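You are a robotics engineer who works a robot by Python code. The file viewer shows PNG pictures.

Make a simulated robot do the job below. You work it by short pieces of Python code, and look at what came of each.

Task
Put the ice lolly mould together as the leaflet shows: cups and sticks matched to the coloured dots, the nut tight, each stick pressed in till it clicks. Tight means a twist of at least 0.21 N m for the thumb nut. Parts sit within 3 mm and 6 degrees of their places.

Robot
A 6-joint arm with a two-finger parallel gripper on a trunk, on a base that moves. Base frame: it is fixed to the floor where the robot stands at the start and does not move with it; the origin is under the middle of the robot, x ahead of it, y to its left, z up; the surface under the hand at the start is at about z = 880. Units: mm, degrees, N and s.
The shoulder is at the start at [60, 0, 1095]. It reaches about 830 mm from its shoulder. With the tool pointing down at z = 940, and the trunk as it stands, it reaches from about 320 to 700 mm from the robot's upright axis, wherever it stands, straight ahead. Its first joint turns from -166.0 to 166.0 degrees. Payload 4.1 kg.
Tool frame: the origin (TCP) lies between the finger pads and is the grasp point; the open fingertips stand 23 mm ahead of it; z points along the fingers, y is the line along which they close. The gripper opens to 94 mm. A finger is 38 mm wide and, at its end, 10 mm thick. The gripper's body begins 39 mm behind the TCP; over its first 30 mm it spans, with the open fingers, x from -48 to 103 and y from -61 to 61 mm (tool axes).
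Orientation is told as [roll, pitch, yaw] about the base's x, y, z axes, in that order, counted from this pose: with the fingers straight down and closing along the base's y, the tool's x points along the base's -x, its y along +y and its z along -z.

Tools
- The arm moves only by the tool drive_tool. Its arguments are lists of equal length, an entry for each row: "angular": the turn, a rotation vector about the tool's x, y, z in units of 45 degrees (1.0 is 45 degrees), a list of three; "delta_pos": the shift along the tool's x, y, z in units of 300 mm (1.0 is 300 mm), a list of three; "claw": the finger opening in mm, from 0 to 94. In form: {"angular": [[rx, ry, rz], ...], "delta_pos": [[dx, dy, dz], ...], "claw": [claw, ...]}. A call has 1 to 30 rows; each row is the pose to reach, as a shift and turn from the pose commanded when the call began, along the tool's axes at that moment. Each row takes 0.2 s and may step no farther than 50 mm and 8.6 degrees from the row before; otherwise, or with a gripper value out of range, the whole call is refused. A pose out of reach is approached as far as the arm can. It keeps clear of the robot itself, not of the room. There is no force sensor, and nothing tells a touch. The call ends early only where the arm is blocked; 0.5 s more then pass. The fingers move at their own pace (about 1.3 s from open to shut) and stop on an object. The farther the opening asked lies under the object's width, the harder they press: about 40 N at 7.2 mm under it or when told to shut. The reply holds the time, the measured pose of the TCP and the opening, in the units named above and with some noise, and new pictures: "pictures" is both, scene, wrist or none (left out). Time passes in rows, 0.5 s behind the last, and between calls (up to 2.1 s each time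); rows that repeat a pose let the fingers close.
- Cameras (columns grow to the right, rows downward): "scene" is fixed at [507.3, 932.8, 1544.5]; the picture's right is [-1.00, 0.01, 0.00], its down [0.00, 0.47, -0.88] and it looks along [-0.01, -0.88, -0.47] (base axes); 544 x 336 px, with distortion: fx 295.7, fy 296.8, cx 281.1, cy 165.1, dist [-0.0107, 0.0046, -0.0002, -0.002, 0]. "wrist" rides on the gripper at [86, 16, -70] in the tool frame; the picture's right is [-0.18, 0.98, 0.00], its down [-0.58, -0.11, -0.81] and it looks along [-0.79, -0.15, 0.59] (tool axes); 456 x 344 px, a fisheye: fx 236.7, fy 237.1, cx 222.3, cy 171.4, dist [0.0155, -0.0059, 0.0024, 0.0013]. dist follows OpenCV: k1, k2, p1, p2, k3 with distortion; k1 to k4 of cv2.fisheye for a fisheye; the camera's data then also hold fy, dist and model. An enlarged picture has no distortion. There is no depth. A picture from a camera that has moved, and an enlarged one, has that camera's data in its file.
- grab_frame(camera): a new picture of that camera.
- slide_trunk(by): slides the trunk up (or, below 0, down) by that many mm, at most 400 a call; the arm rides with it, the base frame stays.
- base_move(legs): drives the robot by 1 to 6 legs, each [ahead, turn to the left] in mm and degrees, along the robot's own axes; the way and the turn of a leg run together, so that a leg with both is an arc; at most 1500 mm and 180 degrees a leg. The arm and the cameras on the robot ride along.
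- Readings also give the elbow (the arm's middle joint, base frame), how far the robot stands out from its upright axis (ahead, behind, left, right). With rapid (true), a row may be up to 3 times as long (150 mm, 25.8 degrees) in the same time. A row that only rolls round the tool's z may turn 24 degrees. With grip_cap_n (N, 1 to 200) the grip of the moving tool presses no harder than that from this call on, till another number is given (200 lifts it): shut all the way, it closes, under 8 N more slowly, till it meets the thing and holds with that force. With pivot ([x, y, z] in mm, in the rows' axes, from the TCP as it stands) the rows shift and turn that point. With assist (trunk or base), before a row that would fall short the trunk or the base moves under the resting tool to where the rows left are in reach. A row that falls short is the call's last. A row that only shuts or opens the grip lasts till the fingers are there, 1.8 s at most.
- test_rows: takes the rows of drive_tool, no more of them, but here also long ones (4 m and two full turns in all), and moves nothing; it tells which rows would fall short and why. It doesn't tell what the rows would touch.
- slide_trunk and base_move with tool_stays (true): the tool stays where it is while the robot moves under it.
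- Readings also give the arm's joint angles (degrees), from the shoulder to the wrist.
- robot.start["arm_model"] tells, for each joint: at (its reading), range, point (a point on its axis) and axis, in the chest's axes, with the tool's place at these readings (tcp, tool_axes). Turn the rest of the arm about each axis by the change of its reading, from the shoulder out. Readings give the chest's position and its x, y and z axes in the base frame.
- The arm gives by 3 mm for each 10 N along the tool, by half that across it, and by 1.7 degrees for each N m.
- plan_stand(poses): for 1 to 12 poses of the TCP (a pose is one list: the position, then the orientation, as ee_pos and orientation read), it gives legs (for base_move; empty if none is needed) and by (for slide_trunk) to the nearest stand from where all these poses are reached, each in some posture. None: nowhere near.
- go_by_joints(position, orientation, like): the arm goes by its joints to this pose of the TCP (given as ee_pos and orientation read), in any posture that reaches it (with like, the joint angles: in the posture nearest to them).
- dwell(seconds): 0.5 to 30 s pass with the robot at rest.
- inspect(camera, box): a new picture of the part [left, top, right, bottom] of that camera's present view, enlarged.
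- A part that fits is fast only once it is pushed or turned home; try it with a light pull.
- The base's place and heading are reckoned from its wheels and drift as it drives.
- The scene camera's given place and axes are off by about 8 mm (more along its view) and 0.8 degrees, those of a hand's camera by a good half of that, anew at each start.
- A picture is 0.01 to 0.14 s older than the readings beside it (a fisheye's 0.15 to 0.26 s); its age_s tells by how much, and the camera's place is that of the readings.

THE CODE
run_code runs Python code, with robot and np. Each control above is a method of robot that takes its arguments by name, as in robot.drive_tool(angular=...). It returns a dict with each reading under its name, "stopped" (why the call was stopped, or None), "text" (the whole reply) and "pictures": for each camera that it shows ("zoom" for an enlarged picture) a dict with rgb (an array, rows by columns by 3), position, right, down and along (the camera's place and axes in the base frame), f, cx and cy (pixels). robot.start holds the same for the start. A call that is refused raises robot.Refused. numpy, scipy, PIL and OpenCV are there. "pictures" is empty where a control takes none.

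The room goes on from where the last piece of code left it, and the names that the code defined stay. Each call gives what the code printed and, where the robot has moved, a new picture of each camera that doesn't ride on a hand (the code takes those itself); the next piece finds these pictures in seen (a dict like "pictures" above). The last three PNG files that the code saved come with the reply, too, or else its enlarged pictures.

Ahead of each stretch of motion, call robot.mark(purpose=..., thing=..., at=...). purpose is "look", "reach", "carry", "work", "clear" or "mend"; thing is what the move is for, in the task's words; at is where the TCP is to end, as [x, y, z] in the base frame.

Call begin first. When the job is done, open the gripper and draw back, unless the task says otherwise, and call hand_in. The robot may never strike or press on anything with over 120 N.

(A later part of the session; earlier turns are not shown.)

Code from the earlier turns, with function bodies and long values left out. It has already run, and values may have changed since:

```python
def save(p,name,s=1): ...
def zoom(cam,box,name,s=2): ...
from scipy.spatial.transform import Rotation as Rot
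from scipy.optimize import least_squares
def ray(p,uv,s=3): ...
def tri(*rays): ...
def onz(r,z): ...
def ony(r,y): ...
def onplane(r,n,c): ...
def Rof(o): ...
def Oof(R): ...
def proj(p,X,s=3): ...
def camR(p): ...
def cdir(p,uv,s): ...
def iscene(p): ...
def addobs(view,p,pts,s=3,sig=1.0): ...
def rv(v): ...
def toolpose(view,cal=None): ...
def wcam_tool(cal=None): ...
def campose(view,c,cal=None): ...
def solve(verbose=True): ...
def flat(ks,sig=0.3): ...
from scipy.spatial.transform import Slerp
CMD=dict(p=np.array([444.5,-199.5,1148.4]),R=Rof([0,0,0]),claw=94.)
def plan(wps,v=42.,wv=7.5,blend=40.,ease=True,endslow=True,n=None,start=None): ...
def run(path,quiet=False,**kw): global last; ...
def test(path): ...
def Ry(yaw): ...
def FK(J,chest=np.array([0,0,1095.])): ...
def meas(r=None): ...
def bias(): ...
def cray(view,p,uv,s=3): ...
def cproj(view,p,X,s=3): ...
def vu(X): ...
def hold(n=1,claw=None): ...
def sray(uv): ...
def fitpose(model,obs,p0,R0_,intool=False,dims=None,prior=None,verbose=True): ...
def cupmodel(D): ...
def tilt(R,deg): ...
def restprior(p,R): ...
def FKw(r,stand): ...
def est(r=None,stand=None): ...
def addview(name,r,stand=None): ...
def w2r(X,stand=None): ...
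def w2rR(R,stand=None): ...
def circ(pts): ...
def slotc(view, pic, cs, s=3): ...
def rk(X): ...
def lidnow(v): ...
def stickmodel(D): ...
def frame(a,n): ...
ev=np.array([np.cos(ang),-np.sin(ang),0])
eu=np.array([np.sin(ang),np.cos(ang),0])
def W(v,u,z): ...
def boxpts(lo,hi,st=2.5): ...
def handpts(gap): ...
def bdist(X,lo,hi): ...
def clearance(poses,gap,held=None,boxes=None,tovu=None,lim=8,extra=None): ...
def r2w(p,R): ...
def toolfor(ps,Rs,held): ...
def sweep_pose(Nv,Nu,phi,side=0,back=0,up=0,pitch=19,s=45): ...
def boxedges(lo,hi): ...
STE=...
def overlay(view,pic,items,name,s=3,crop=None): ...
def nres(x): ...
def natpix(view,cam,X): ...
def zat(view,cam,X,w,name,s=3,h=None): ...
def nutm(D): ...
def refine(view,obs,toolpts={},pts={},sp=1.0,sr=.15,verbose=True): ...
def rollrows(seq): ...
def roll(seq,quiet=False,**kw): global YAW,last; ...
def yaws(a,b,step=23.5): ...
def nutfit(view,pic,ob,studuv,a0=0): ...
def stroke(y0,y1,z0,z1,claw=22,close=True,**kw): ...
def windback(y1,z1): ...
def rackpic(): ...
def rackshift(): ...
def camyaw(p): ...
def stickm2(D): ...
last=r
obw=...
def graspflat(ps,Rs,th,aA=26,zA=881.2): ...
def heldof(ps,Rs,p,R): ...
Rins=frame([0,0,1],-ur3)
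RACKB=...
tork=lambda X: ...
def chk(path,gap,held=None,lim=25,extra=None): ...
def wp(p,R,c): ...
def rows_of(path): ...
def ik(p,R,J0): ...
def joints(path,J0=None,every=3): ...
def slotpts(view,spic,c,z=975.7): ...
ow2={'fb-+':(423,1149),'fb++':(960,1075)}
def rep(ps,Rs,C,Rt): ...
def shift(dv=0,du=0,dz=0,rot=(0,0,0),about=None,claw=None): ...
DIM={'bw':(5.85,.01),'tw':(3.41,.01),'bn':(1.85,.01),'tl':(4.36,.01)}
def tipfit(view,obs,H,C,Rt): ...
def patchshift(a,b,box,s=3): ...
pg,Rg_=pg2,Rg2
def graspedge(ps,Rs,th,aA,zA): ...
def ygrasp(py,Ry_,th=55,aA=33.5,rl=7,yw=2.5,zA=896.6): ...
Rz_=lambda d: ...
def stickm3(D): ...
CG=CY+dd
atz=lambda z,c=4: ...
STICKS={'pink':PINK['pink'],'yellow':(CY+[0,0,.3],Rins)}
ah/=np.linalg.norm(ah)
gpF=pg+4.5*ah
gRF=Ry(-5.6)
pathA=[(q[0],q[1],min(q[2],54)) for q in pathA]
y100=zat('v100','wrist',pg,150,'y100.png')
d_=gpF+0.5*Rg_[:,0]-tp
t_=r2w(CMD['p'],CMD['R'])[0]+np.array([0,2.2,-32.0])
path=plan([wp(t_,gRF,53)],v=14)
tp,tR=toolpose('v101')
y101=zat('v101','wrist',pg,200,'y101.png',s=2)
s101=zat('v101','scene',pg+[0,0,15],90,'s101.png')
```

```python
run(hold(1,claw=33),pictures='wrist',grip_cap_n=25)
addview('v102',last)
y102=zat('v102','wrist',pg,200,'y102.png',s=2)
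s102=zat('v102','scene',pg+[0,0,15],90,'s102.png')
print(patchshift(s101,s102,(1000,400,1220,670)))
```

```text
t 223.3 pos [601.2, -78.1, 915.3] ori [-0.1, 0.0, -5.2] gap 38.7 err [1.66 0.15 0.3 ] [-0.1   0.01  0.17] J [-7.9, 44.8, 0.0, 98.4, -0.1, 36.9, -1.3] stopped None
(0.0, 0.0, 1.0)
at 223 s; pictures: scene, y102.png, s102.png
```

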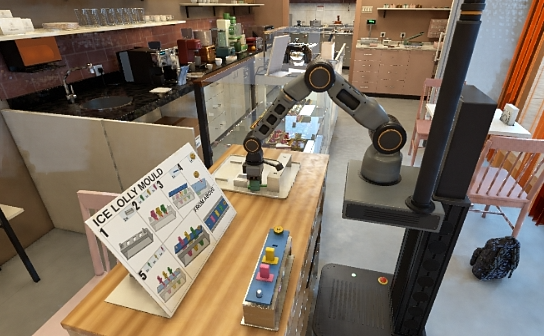

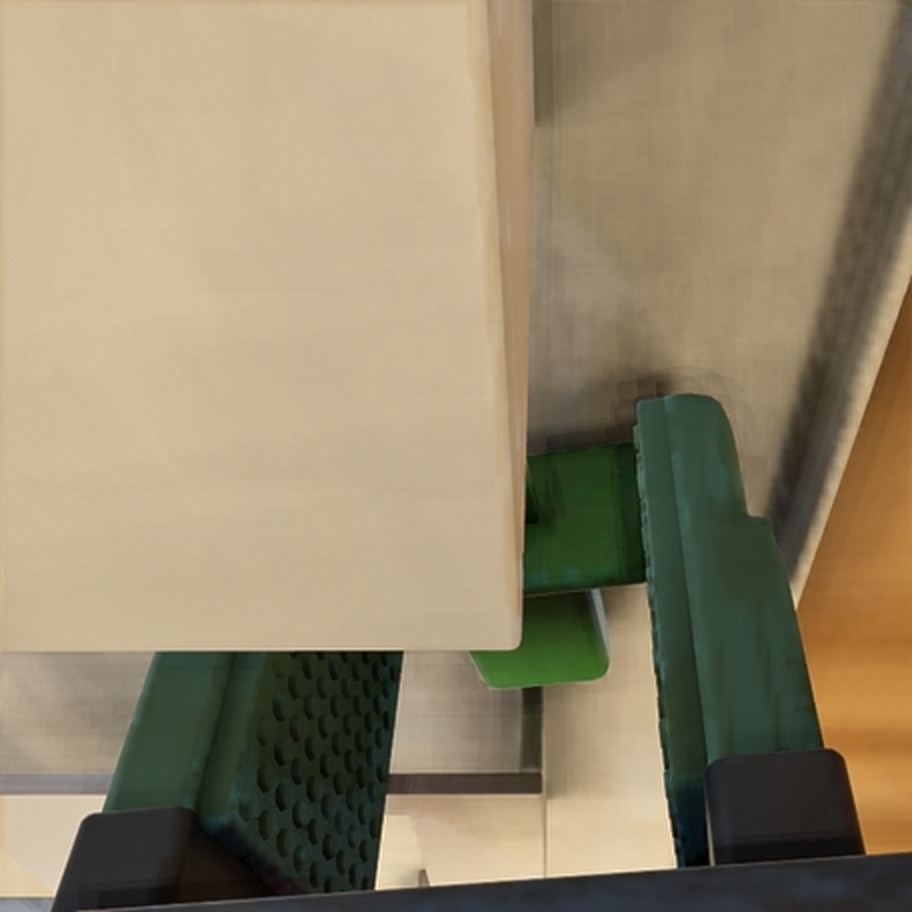

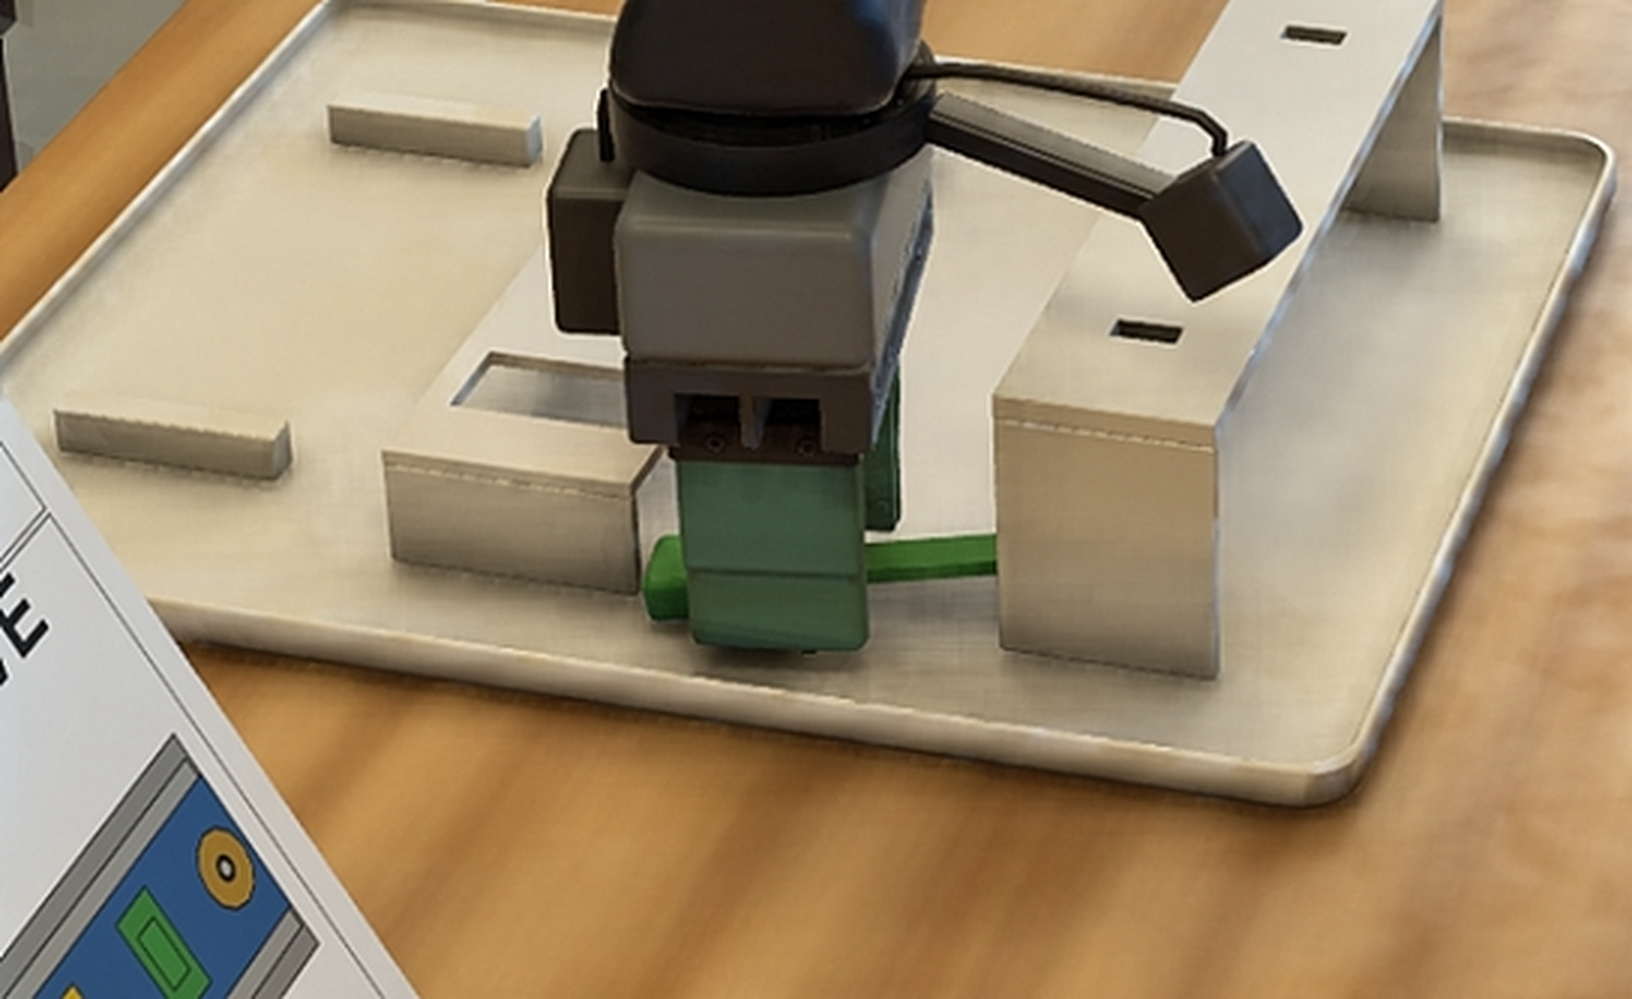

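```python
tp,tR=toolpose('v102')
pgn=pg+ (tR[:,1]@(tp-pg))*tR[:,1]
Hf=heldof(pgn,Rg_,tp,tR)
c0,_=r2w(CMD['p'],CMD['R']); off=tp-c0; print('off',off,Hf[0])
Rlay=Rz_(78.2-(-5.6))@Rg_
layp=W(537,219,891.2)
lp,lR=toolfor(layp,Rlay,Hf); lR=Ry(78.2); print(lp,vu(lp))
wps2=[wp(c0+[0,0,13]-3.5*ah,Ry(-2),33),
      wp(c0+[0,0,29]-2*ev+4*eu,Ry(7),33),
      wp(c0+[0,0,34]+20*eu+4*ev,Ry(24),33),
      wp(c0+[0,0,37]+56*eu+2*ev,Ry(52),33),
      wp(lp+[0,0,34]-18*eu+12*ev,Ry(75),33),
      wp(lp+[0,0,4],lR,33)]
pathB=plan(wps2,v=30,wv=7.5,blend=10)
print(len(pathB))
prev=(CMD['p'],CMD['R'])
for q in pathB:
    mid_=((prev[0]+q[0])/2,Slerp([0,1],Rot.from_matrix([prev[1],q[1]]))(0.5).as_matrix())
    for qq in (mid_,q):
        a_,b_=r2w(qq[0],qq[1])
        print(np.round(vu(a_),0),np.round(Oof(qq[1]),0),clearance([(a_+off,b_)],39,held=Hf,lim=10))
    prev=q
print(test(pathB))
```

```text
off [ 1.28 -0.7   0.78] [ 5.61 -0.   21.24]
[577.34  71.04 912.43] [536.58 224.62 912.43]
14
[598.  86. 921.] [ 0.  0. -4.] {('blade', 'tallleg+'): (6.8, 0), ('flange', 'floor'): (6.0, 0), ('flange', 'table'): (9.4, 0), ('handle', 'lowtop'): (8.8, 0), ('handle', 'lowleg+'): (3.3, 0), ('handle', 'floor'): (6.0, 0), ('handle', 'table'): (9.4, 0)}
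[596.  85. 927.] [ 0.  0. -2.] {('blade', 'tallleg+'): (8.0, 0), ('handle', 'lowtop'): (4.4, 0), ('handle', 'lowleg+'): (4.6, 0)}
[597.  87. 933.] [0. 0. 1.] {('blade', 'tallleg+'): (9.0, 0), ('handle', 'lowtop'): (3.4, 0), ('handle', 'lowleg+'): (3.9, 0)}
[597.  88. 939.] [0. 0. 4.] {('blade', 'tallleg+'): (10.0, 0), ('handle', 'lowtop'): (3.9, 0), ('handle', 'lowleg+'): (4.4, 0)}
[598.  91. 942.] [0. 0. 8.] {('handle', 'lowtop'): (4.5, 0), ('handle', 'lowleg+'): (4.7, 0)}
[599.  94. 945.] [ 0.  0. 12.] {('handle', 'lowtop'): (8.2, 0), ('handle', 'lowleg+'): (8.9, 0)}
[600.  97. 946.] [ 0.  0. 15.] {('blade', 'talltop'): (9.9, 0)}
[602. 101. 947.] [ 0.  0. 19.] {('blade', 'talltop'): (8.8, 0)}
[602. 104. 948.] [ 0.  0. 23.] {('blade', 'talltop'): (8.2, 0)}
[603. 108. 949.] [ 0.  0. 26.] {('blade', 'talltop'): (7.7, 0)}
[603. 113. 950.] [ 0.  0. 30.] {('blade', 'talltop'): (8.1, 0)}
[603. 118. 950.] [ 0.  0. 33.] {('blade', 'talltop'): (9.2, 0)}
[603. 122. 950.] [ 0.  0. 37.] {}
[602. 127. 951.] [ 0.  0. 41.] {}
[602. 131. 951.] [ 0.  0. 44.] {}
[602. 136. 952.] [ 0.  0. 48.] {}
[598. 143. 951.] [ 0.  0. 52.] {}
[595. 150. 951.] [ 0.  0. 55.] {}
[586. 160. 950.] [ 0.  0. 59.] {}
[578. 170. 950.] [ 0.  0. 62.] {}
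[570. 181. 949.] [ 0.  0. 66.] {}
[561. 191. 948.] [ 0.  0. 70.] {}
[554. 200. 944.] [ 0.  0. 73.] {}
[547. 210. 941.] [ 0.  0. 76.] {}
[543. 215. 933.] [ 0.  0. 77.] {}
[540. 220. 925.] [ 0.  0. 78.] {}
[538. 222. 921.] [ 0.  0. 78.] {('flange', 'table'): (8.8, 0), ('handle', 'table'): (8.8, 0)}
[537. 225. 916.] [ 0.  0. 78.] {('flange', 'table'): (4.7, 0), ('handle', 'table'): (4.7, 0)}
every row is in reach
at 223 s; pictures: scene
```

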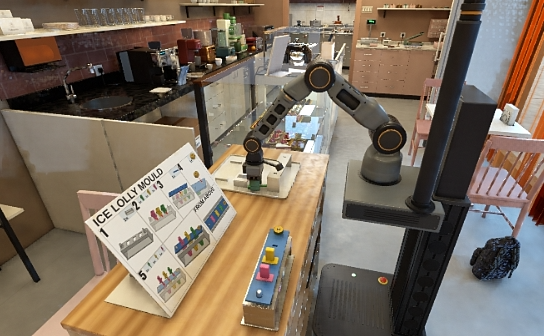

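```python
wps2[-1]=wp(lp+[0,0,0.2],lR,33)
pathB=plan(wps2,v=30,wv=7.5,blend=10)
robot.mark(purpose='carry',thing='green stick (out from under the stand, to the counter to take it by the handle)',at=[float(x) for x in pathB[-1][0]])
run(pathB+[pathB[-1]]*2,pictures='wrist')
addview('v103',last)
tp,tR=toolpose('v103')
ps_,Rs_=tp+tR@Hf[0],tR@Hf[1]
print(ps_,vu(ps_),Rs_)
y103=zat('v103','wrist',ps_-15*Rs_[:,2],240,'y103.png')
s103=zat('v103','scene',ps_+[0,0,10],90,'s103.png')
overlay('v103',y103,[(STE,ps_,Rs_,(255,0,0))],'y103o.png')
overlay('v103',s103,[(STE,ps_,Rs_,(255,0,0))],'s103o.png')
s103t=zat('v103','scene',pg+[0,0,15],90,'s103t.png'); print('tray shift',patchshift(s101,s103t,(1000,400,1220,670)))
overlay('v103',y103,[(STE,ps_,Rs_,(255,0,0))],'y103o.png')
overlay('v103',s103,[(STE,ps_,Rs_,(255,0,0))],'s103o.png')
```

```text
t 226.6 pos [577.1, 74.5, 911.2] ori [0.1, -0.2, 78.3] gap 38.7 err [ 1.15  2.11 -1.43] [ 0.22  0.06 -0.13] J [-26.8, 43.3, 0.0, 102.5, 0.2, 34.2, -66.2] stopped None
[577.19  67.25 890.58] [537.46 220.93 890.58] [[-0.98  0.03  0.21]
 [ 0.21  0.13  0.97]
 [ 0.    0.99 -0.13]]
tray shift (-906.8, -192.8, 0.67)
at 227 s; pictures: scene, s103t.png, y103o.png, s103o.png
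```

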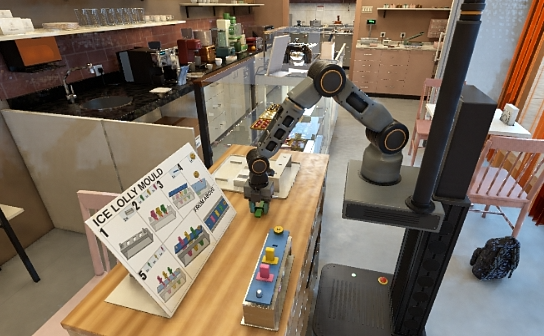

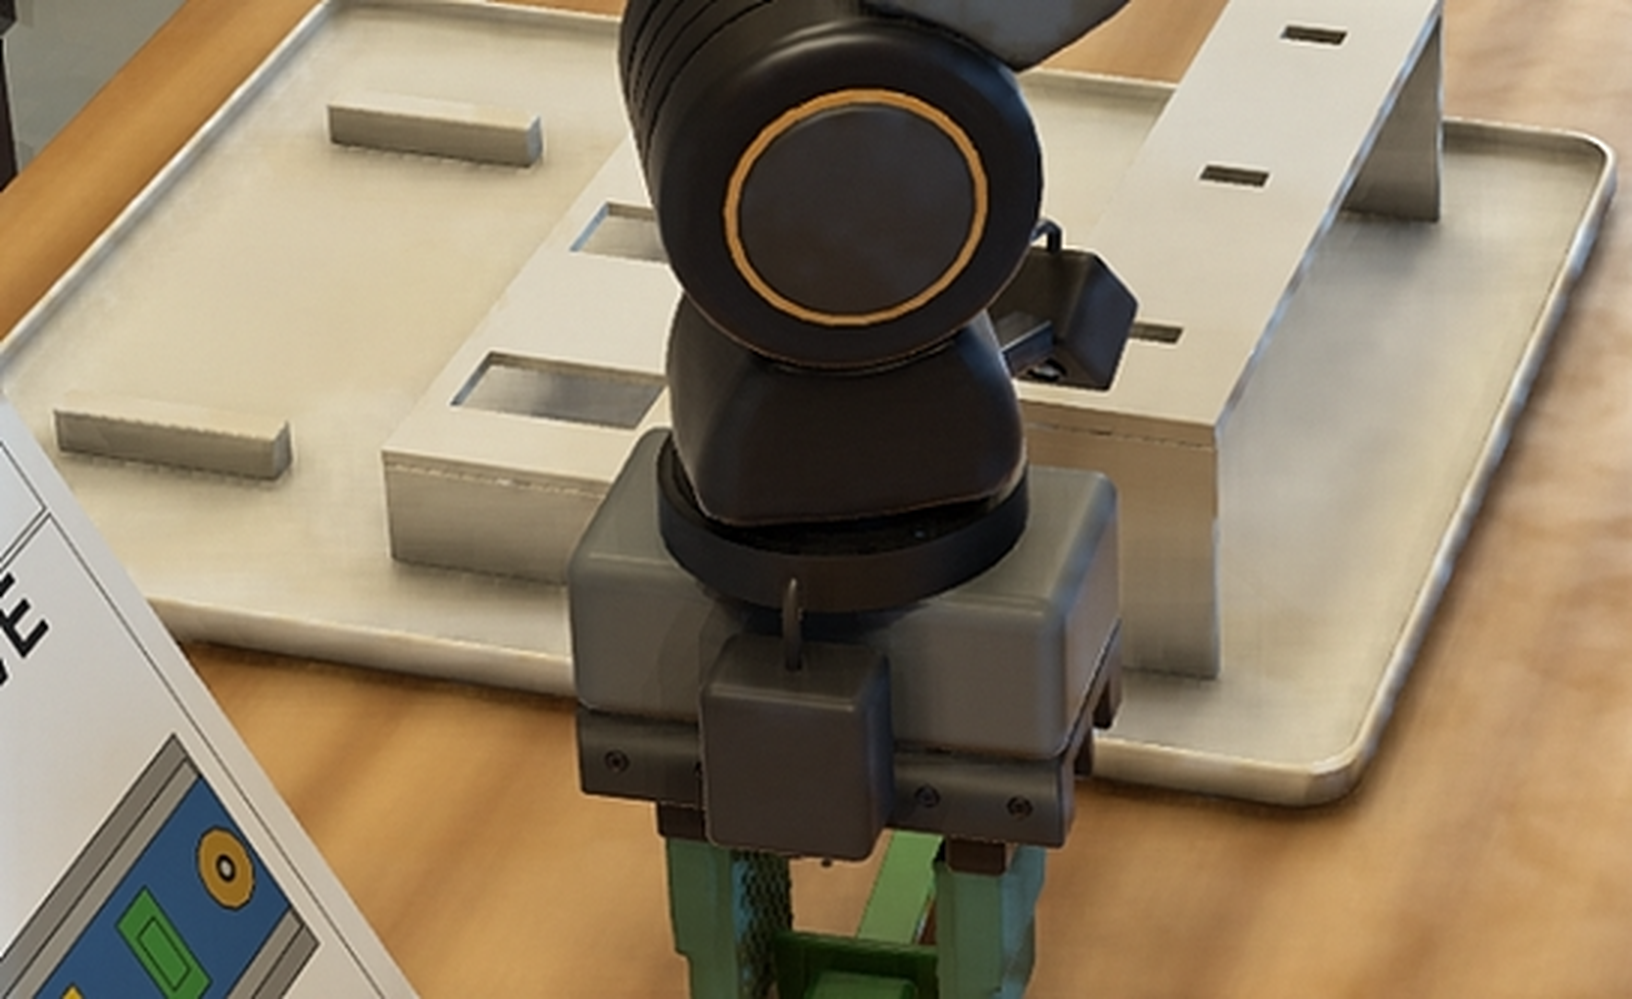

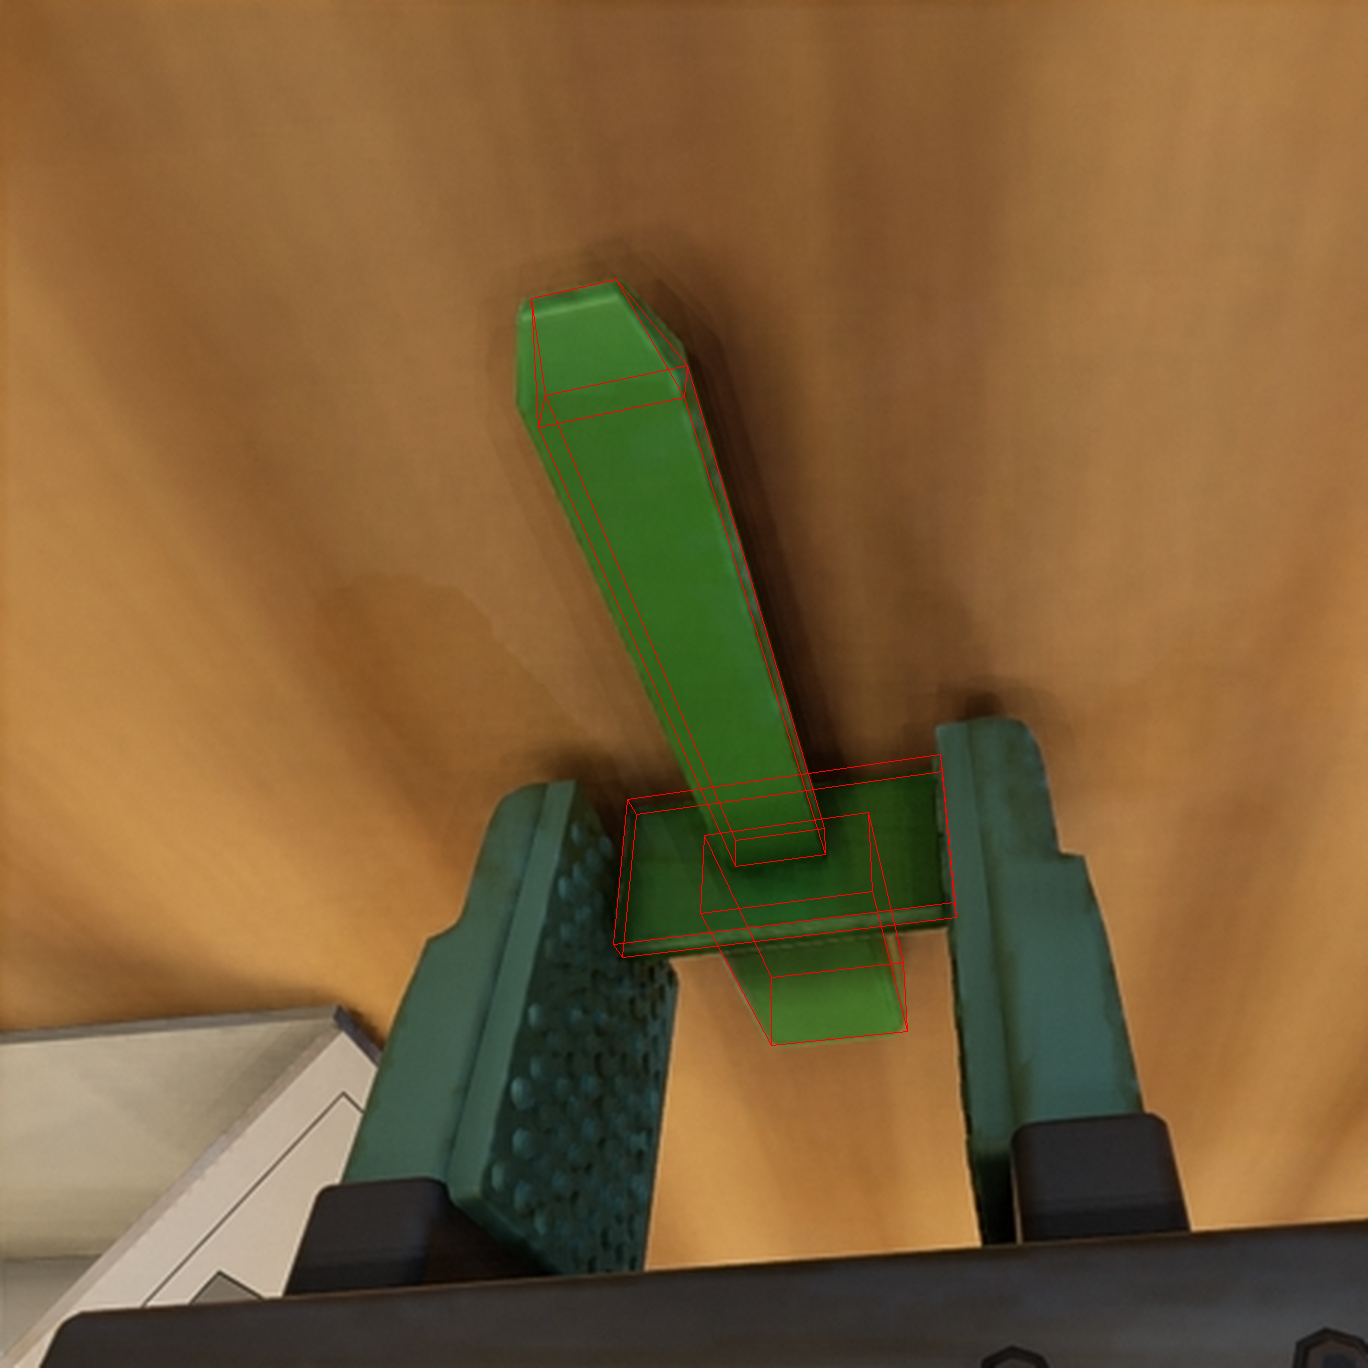

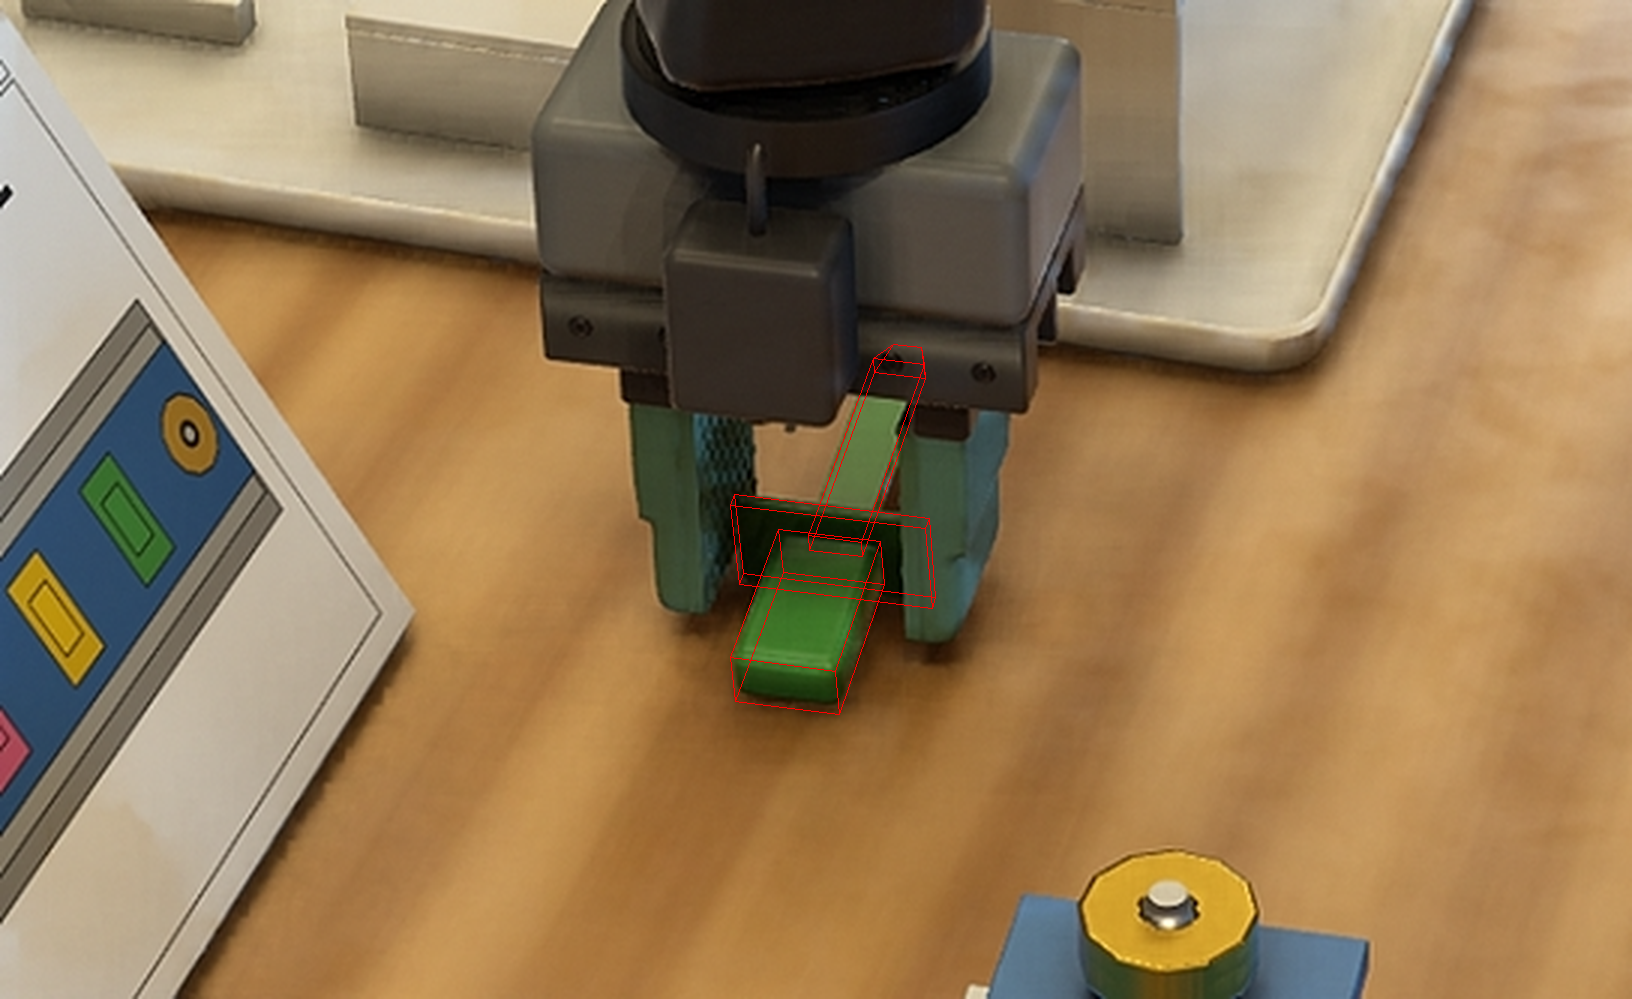

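```python
psG=ps_.copy(); psG[2]=891.15
az=np.degrees(np.arctan2(Rs_[1,2],Rs_[0,2])); print(az)
RsG=Rz_(az-np.degrees(np.arctan2(Rg_[1,2],Rg_[0,2])))@Rg_
print(RsG)
gp,gR=graspflat(psG,RsG,33); print(gp,Oof(gR),vu(gp))
HG=heldof(psG,RsG,gp,gR); print(HG)
ip,iR=toolfor(CG+[0,0,0.3],Rins,HG); print('insert',ip,Oof(iR))
print('seated',clearance([(ip,iR)],21,held=HG,boxes=RACKB,tovu=tork,lim=30,extra=STICKS))
print('seated -1 open',clearance([(ip-[0,0,1],iR)],30,boxes=RACKB,tovu=tork,lim=30,extra=STICKS))
c0,cR0=r2w(CMD['p'],CMD['R'])
Rm=Slerp([0,1],Rot.from_matrix([cR0,gR]))(0.45).as_matrix()
wps=[wp(c0+[0,0,5]+6*eu,Slerp([0,1],Rot.from_matrix([cR0,gR]))(0.12).as_matrix(),52),
     wp((c0+gp)/2+[0,0,10]+4*eu,Rm,52),
     wp(gp+[0,0,6]-3*gR[:,2],gR,48)]
pathC=plan(wps,v=30,wv=7.5,blend=10)
for q in pathC:
    a_,b_=r2w(q[0],q[1])
    print(np.round(vu(a_),0),np.round(Oof(q[1]),0),round(q[2]),clearance([(a_,b_)],q[2],lim=14,extra={'green':(psG,RsG)}))
chk(pathC,52,extra=STICKS); joints(pathC); print(test(pathC))
```

```text
78.04486937610716
[[-0.98  0.03  0.21]
 [ 0.21  0.13  0.97]
 [-0.    0.99 -0.14]]
[584.97 104.07 908.16] [-0.11 64.89 77.95] [534.98 258.48 908.16]
(array([ 0.56,  0.  , 41.3 ]), array([[-0.  ,  0.84, -0.54],
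       [ 1.  ,  0.  ,  0.  ],
       [ 0.  , -0.54, -0.84]]))
insert [ 515.36  320.07 1010.94] [ -0.  -33.   78.2]
seated {('finger', 'lid'): (5.3, 0), ('finger', 'nut'): (2.1, 0), ('finger', 'stud'): (10.5, 0), ('finger', 'rack'): (23.8, 0), ('blade', 'lid'): (-2.9, 0), ('blade', 'rack'): (-36.6, 0), ('flange', 'lid'): (0.0, 0), ('flange', 'nut'): (23.3, 0), ('flange', 'rack'): (18.5, 0), ('handle', 'lid'): (3.0, 0), ('handle', 'nut'): (28.3, 0), ('handle', 'rack'): (21.5, 0)}
seated -1 open {('finger', 'lid'): (4.3, 0), ('finger', 'nut'): (1.6, 0), ('finger', 'stud'): (13.2, 0), ('finger', 'rack'): (22.8, 0)}
[537. 227. 915.] [ 0.  3. 78.] 41 {('finger', 'table'): (10.7, 0), ('finger', 'green'): (0.3, 0)}
[537. 232. 918.] [ 0.  9. 78.] 52 {('finger', 'table'): (12.0, 0), ('finger', 'green'): (5.8, 0)}
[536. 237. 919.] [ 0. 16. 78.] 52 {('finger', 'table'): (11.3, 0), ('finger', 'green'): (5.9, 0)}
[536. 241. 920.] [ 0. 23. 78.] 52 {('finger', 'table'): (11.0, 0), ('finger', 'green'): (5.9, 0)}
[536. 246. 920.] [-0. 30. 78.] 52 {('finger', 'table'): (10.8, 0), ('finger', 'green'): (6.9, 0)}
[536. 249. 919.] [-0. 37. 78.] 51 {('finger', 'table'): (9.5, 0), ('finger', 'green'): (7.8, 0)}
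[535. 252. 918.] [-0. 44. 78.] 50 {('finger', 'table'): (8.6, 0), ('finger', 'green'): (9.1, 0)}
[535. 255. 917.] [-0. 51. 78.] 50 {('finger', 'table'): (8.1, 0), ('finger', 'green'): (11.0, 0)}
[535. 258. 916.] [-0. 58. 78.] 49 {('finger', 'table'): (8.1, 0), ('finger', 'green'): (13.3, 0)}
[535. 260. 916.] [-0. 62. 78.] 48 {('finger', 'table'): (8.3, 0), ('finger', 'green'): (13.6, 0)}
[535. 261. 915.] [-0. 65. 78.] 48 {('finger', 'table'): (8.4, 0), ('finger', 'green'): (13.5, 0)}
 rack {}
 tray {('finger', 'table'): (8.1, 8), ('body', 'table'): (14.0, 10)}
[[-31.  45.  99. -12.  41. -53.   0.   8.]
 [-38.  52.  88. -28.  61. -37.   0.   7.]
 [-43.  63.  75. -37.  82. -31.   0.   7.]
 [-45.  72.  64. -42.  97. -31.   0.   2.]]
max step 7.9 max err 0.0
every row is in reach
at 227 s; pictures: scene
```

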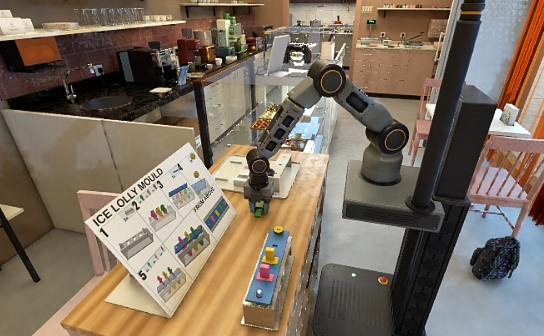

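```python
gp,gR=graspflat(psG,RsG,33,aA=27.3)
wps=[wp(c0+[0,0,5]+6*eu,Slerp([0,1],Rot.from_matrix([cR0,gR]))(0.12).as_matrix(),52),
     wp((c0+gp)/2+[0,0,10]+4*eu,Rm,52),
     wp(gp+[0,0,6]-2*gR[:,2],gR,42)]
pathC=plan(wps,v=30,wv=7.5,blend=10)
pathC=[(q[0],q[1],52 if i<6 else q[2]) for i,q in enumerate(pathC)]
print([round(q[2]) for q in pathC])
robot.mark(purpose='reach',thing='green stick handle',at=[float(x) for x in w2r(gp)])
run(hold(1,claw=52)+pathC+[pathC[-1]]*2,pictures='wrist',grip_cap_n=40)
addview('v104',last)
y104=zat('v104','wrist',psG,200,'y104.png')
s104=zat('v104','scene',psG+[0,0,10],90,'s104.png')
overlay('v104',y104,[(STE,psG,RsG,(255,0,0))],'y104o.png')
```

```text
[52, 52, 52, 52, 52, 52, 48, 46, 44, 43, 42]
t 230.0 pos [586.0, 108.6, 914.9] ori [0.3, 65.0, 78.6] gap 42.2 err [ 1.91  0.1  -0.11] [-0.07  0.19  0.05] J [-45.2, 72.1, 0.0, 63.7, -42.5, 96.9, -31.4] stopped None
at 230 s; pictures: scene, y104.png, s104.png, y104o.png
```

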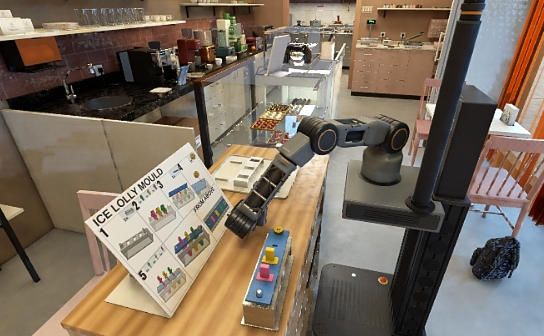

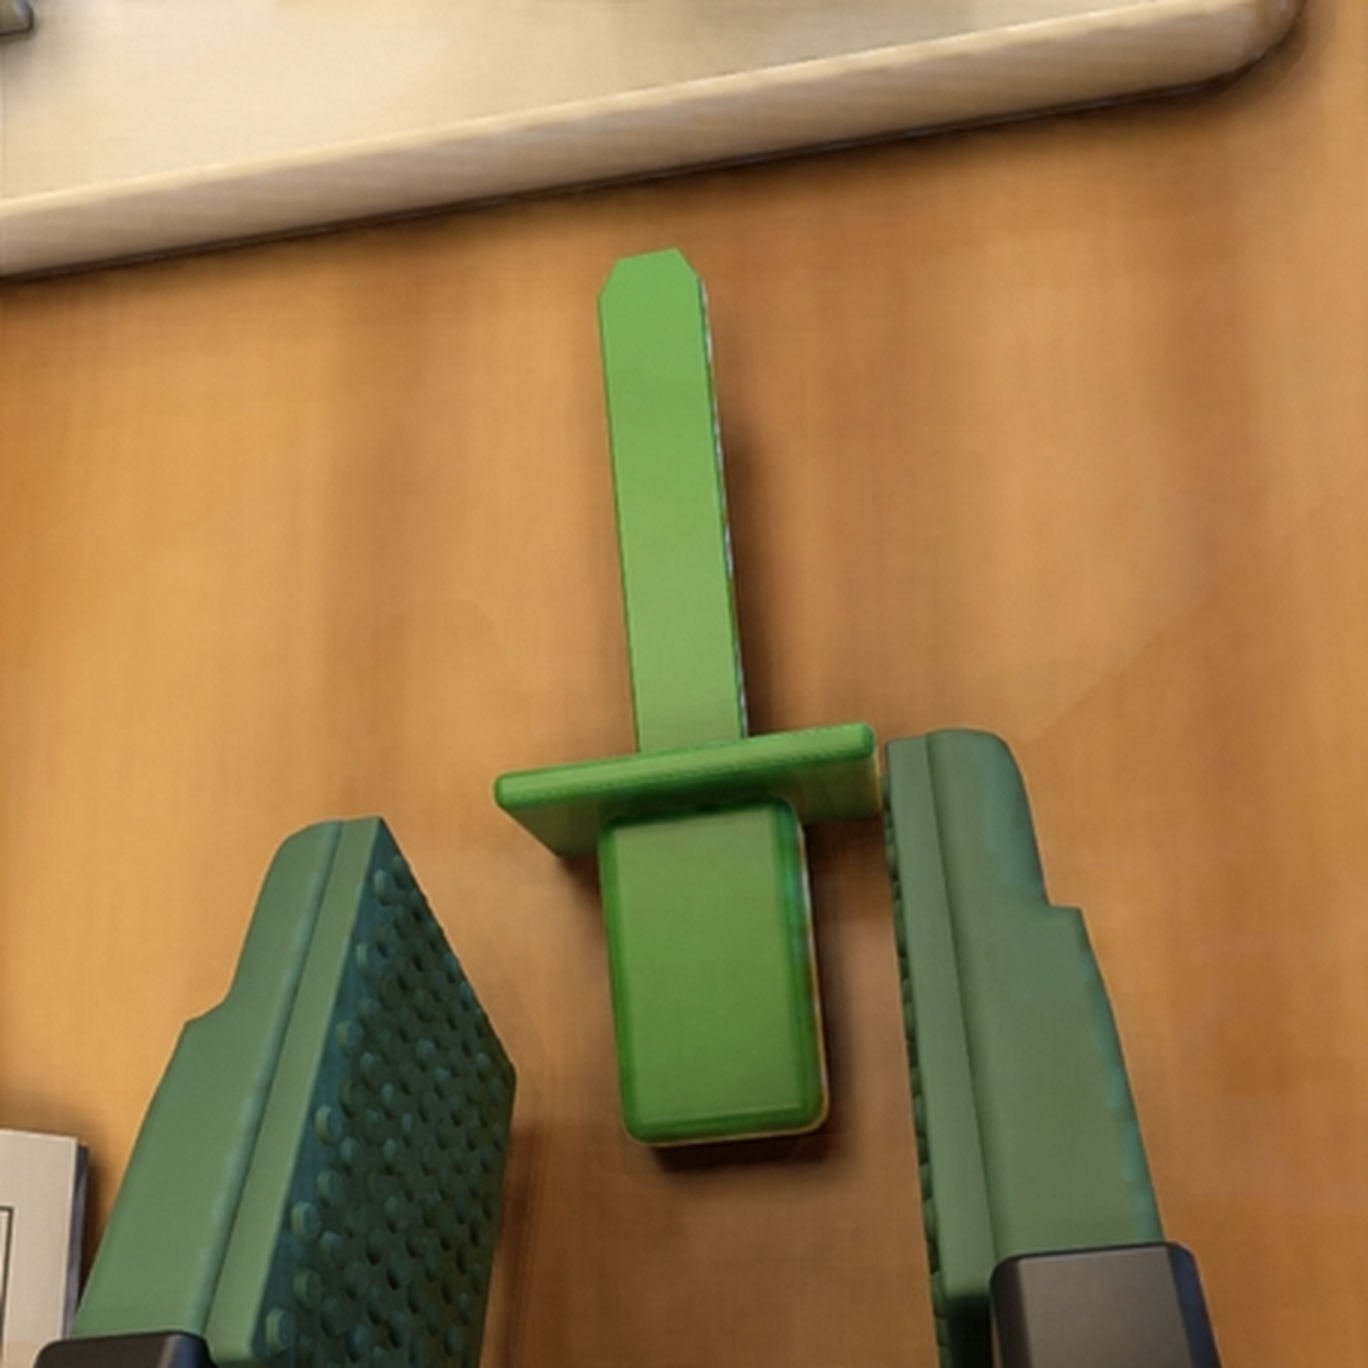

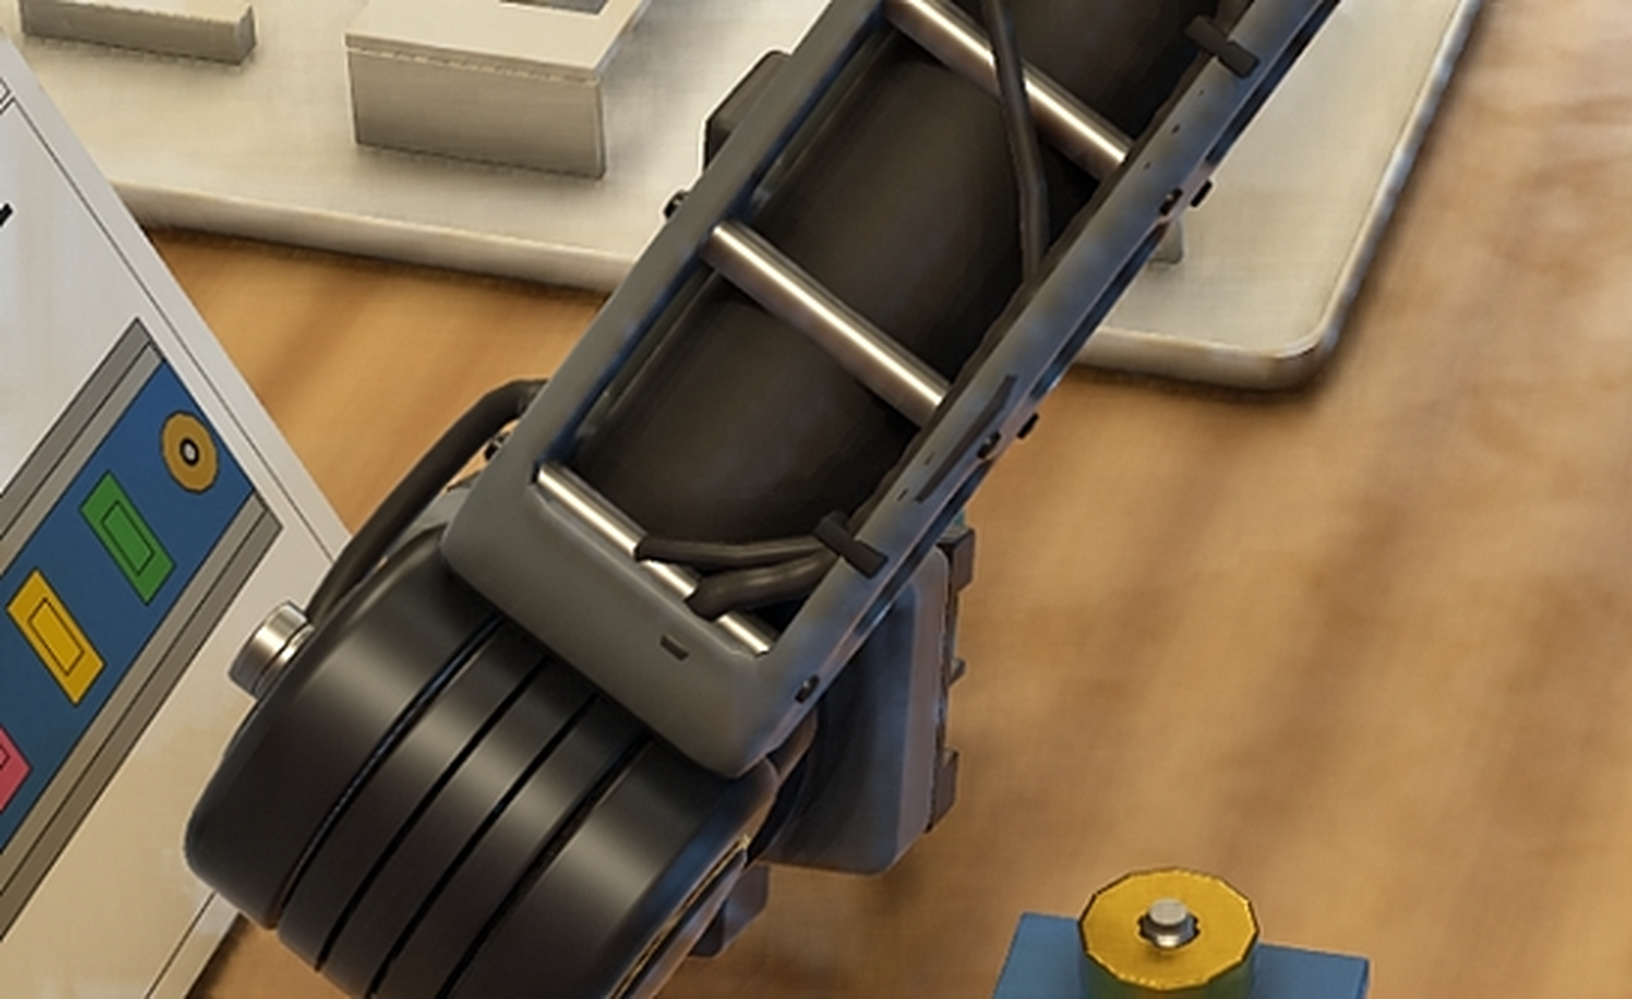

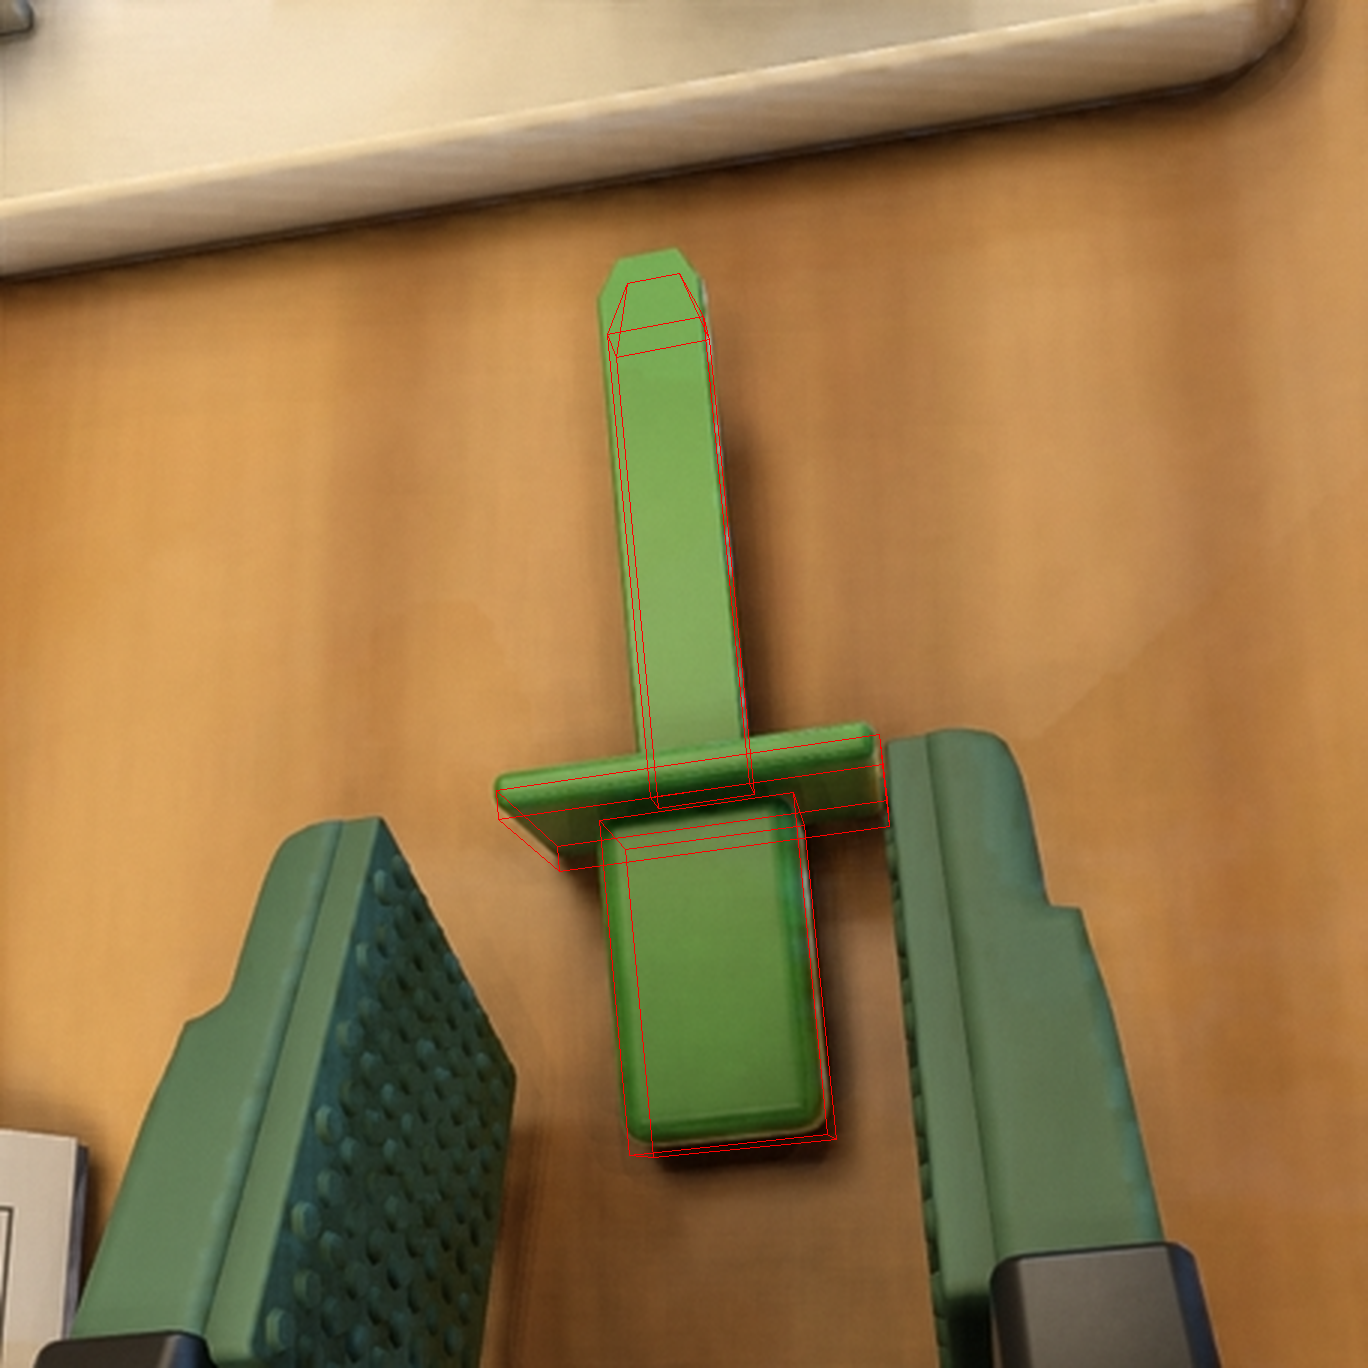

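```python
M_=stickm3({k:v[0] for k,v in DIM.items()}|{'FW':20,'FN':11,'HW':10.5,'HN':6,'HL':39,'L':60}) if True else None
for k,v in M_.items(): print(k,np.round(v,1))
import inspect
print(ow2 if 'ow2' in globals() else '')
print(obw)
```

```text
tip [  0.    0.  -59.9]
f++ [19.  10.   1.5]
h++ [ 8.8  4.3 37.3]
root++ [5.1 2.  0. ]
sh++ [  5.1   2.  -53. ]
f+- [ 19.  -10.    1.5]
h+- [ 8.8 -4.3 37.3]
root+- [ 5.1 -2.   0. ]
sh+- [  5.1  -2.  -53. ]
tip+ [  3.    0.  -59.9]
f-+ [-19.   10.    1.5]
h-+ [-8.8  4.3 37.3]
root-+ [-5.1  2.   0. ]
sh-+ [ -5.1   2.  -53. ]
f-- [-19.  -10.    1.5]
h-- [-8.8 -4.3 37.3]
root-- [-5.1 -2.   0. ]
sh-- [ -5.1  -2.  -53. ]
tip- [ -3.    0.  -59.9]
tiptop [  0.    1.5 -60. ]
fh++ [19.3 10.3  2.5]
fb++ [19.3 10.3  0.5]
fh+- [ 19.3 -10.3   2.5]
fb+- [ 19.3 -10.3   0.5]
fh-+ [-19.3  10.3   2.5]
fb-+ [-19.3  10.3   0.5]
fh-- [-19.3 -10.3   2.5]
fb-- [-19.3 -10.3   0.5]
T++ [  3.4   0.9 -60. ]
S++ [  5.8   1.8 -55.6]
T+- [  3.4  -0.9 -60. ]
S+- [  5.8  -1.8 -55.6]
T-+ [ -3.4   0.9 -60. ]
S-+ [ -5.8   1.8 -55.6]
T-- [ -3.4  -0.9 -60. ]
S-- [ -5.8  -1.8 -55.6]
{'fb-+': (423, 1149), 'fb++': (960, 1075)}
{'f++': (501, 689), 'f-+': (926, 640), 'fh+-': (447, 525), 'fh--': (856, 470), 'h++': (630, 368), 'h-+': (848, 340), 'h+-': (605, 308), 'h--': (819, 280), 'tiptop': (622, 944)}
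at 230 s; pictures: none, as the robot has not moved
```

```python
obG={'T++':(678,248),'T-+':(617,261),'S++':(701,277),'S-+':(598,298),'f-+':(507,790),'f++':(863,738),'h-+':(640,1126),'h++':(810,1104)}
def res(x):
    R_=Rz_(x[3])@RsG; p_=psG+x[:3]
    r_=[(np.array(cproj('v104',y104,p_+R_@M_[k]))-uv)/3 for k,uv in obG.items()]
    return np.r_[np.concatenate(r_),x[2]/0.7]
s_=least_squares(res,np.zeros(4)); print(s_.x,np.round(res(s_.x),1))
psG2=psG+s_.x[:3]; RsG2=Rz_(s_.x[3])@RsG
gp2,gR2=graspflat(psG2,RsG2,33,aA=27.3)
tp,tR=toolpose('v104')
print(tp,Oof(tR),gp2,Oof(gR2),'move',gp2-tp, 'v,u,z',(gp2-tp)@ev,(gp2-tp)@eu)
print('cmd',r2w(CMD['p'],CMD['R'])[0],Oof(r2w(CMD['p'],CMD['R'])[1]))
```

```text
[-0.06 -1.63  0.64 -0.02] [-0.3  0.7  0.3  0.4 -0.2  0.   0.  -0.2 -0.7 -0.   1.3 -0.3  0.6 -1.  -1.   0.5  0.9]
[586.97 107.39 915.17] [ 0.2  64.94 78.36] [585.18 103.63 908.16] [-0.11 64.89 77.93] move [-1.79 -3.75 -7.  ] v,u,z -0.7087990753408026 -4.097692683122598
cmd [585.62 107.12 915.01] [-0.11 64.89 77.95]
at 230 s; pictures: none, as the robot has not moved
```

```python
c0,cR0=r2w(CMD['p'],CMD['R'])
t_=c0+np.array([-1.3,-3.7,-6.5])
path=plan([wp(t_,cR0,36)],v=4)
print(len(path))
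run(path+[path[-1]]*2,pictures='wrist')
addview('v105',last)
y105=zat('v105','wrist',psG2,200,'y105.png')
overlay('v105',y105,[(STE,psG2,RsG2,(255,0,0))],'y105o.png')
tp,tR=toolpose('v105'); print(tp,gp2-tp, clearance([(tp,tR)],36,lim=15))
```

```text
4
t 231.3 pos [584.6, 105.7, 911.3] ori [0.3, 64.9, 78.7] gap 36.3 err [1.8  0.9  2.79] [0.02 0.17 0.15] J [-44.9, 72.4, 0.0, 64.2, -42.7, 96.2, -31.0] stopped None
[585.9  103.83 910.66] [-0.72 -0.2  -2.49] {('finger', 'table'): (3.7, 0), ('body', 'table'): (9.2, 0)}
at 231 s; pictures: scene, y105.png, y105o.png
```

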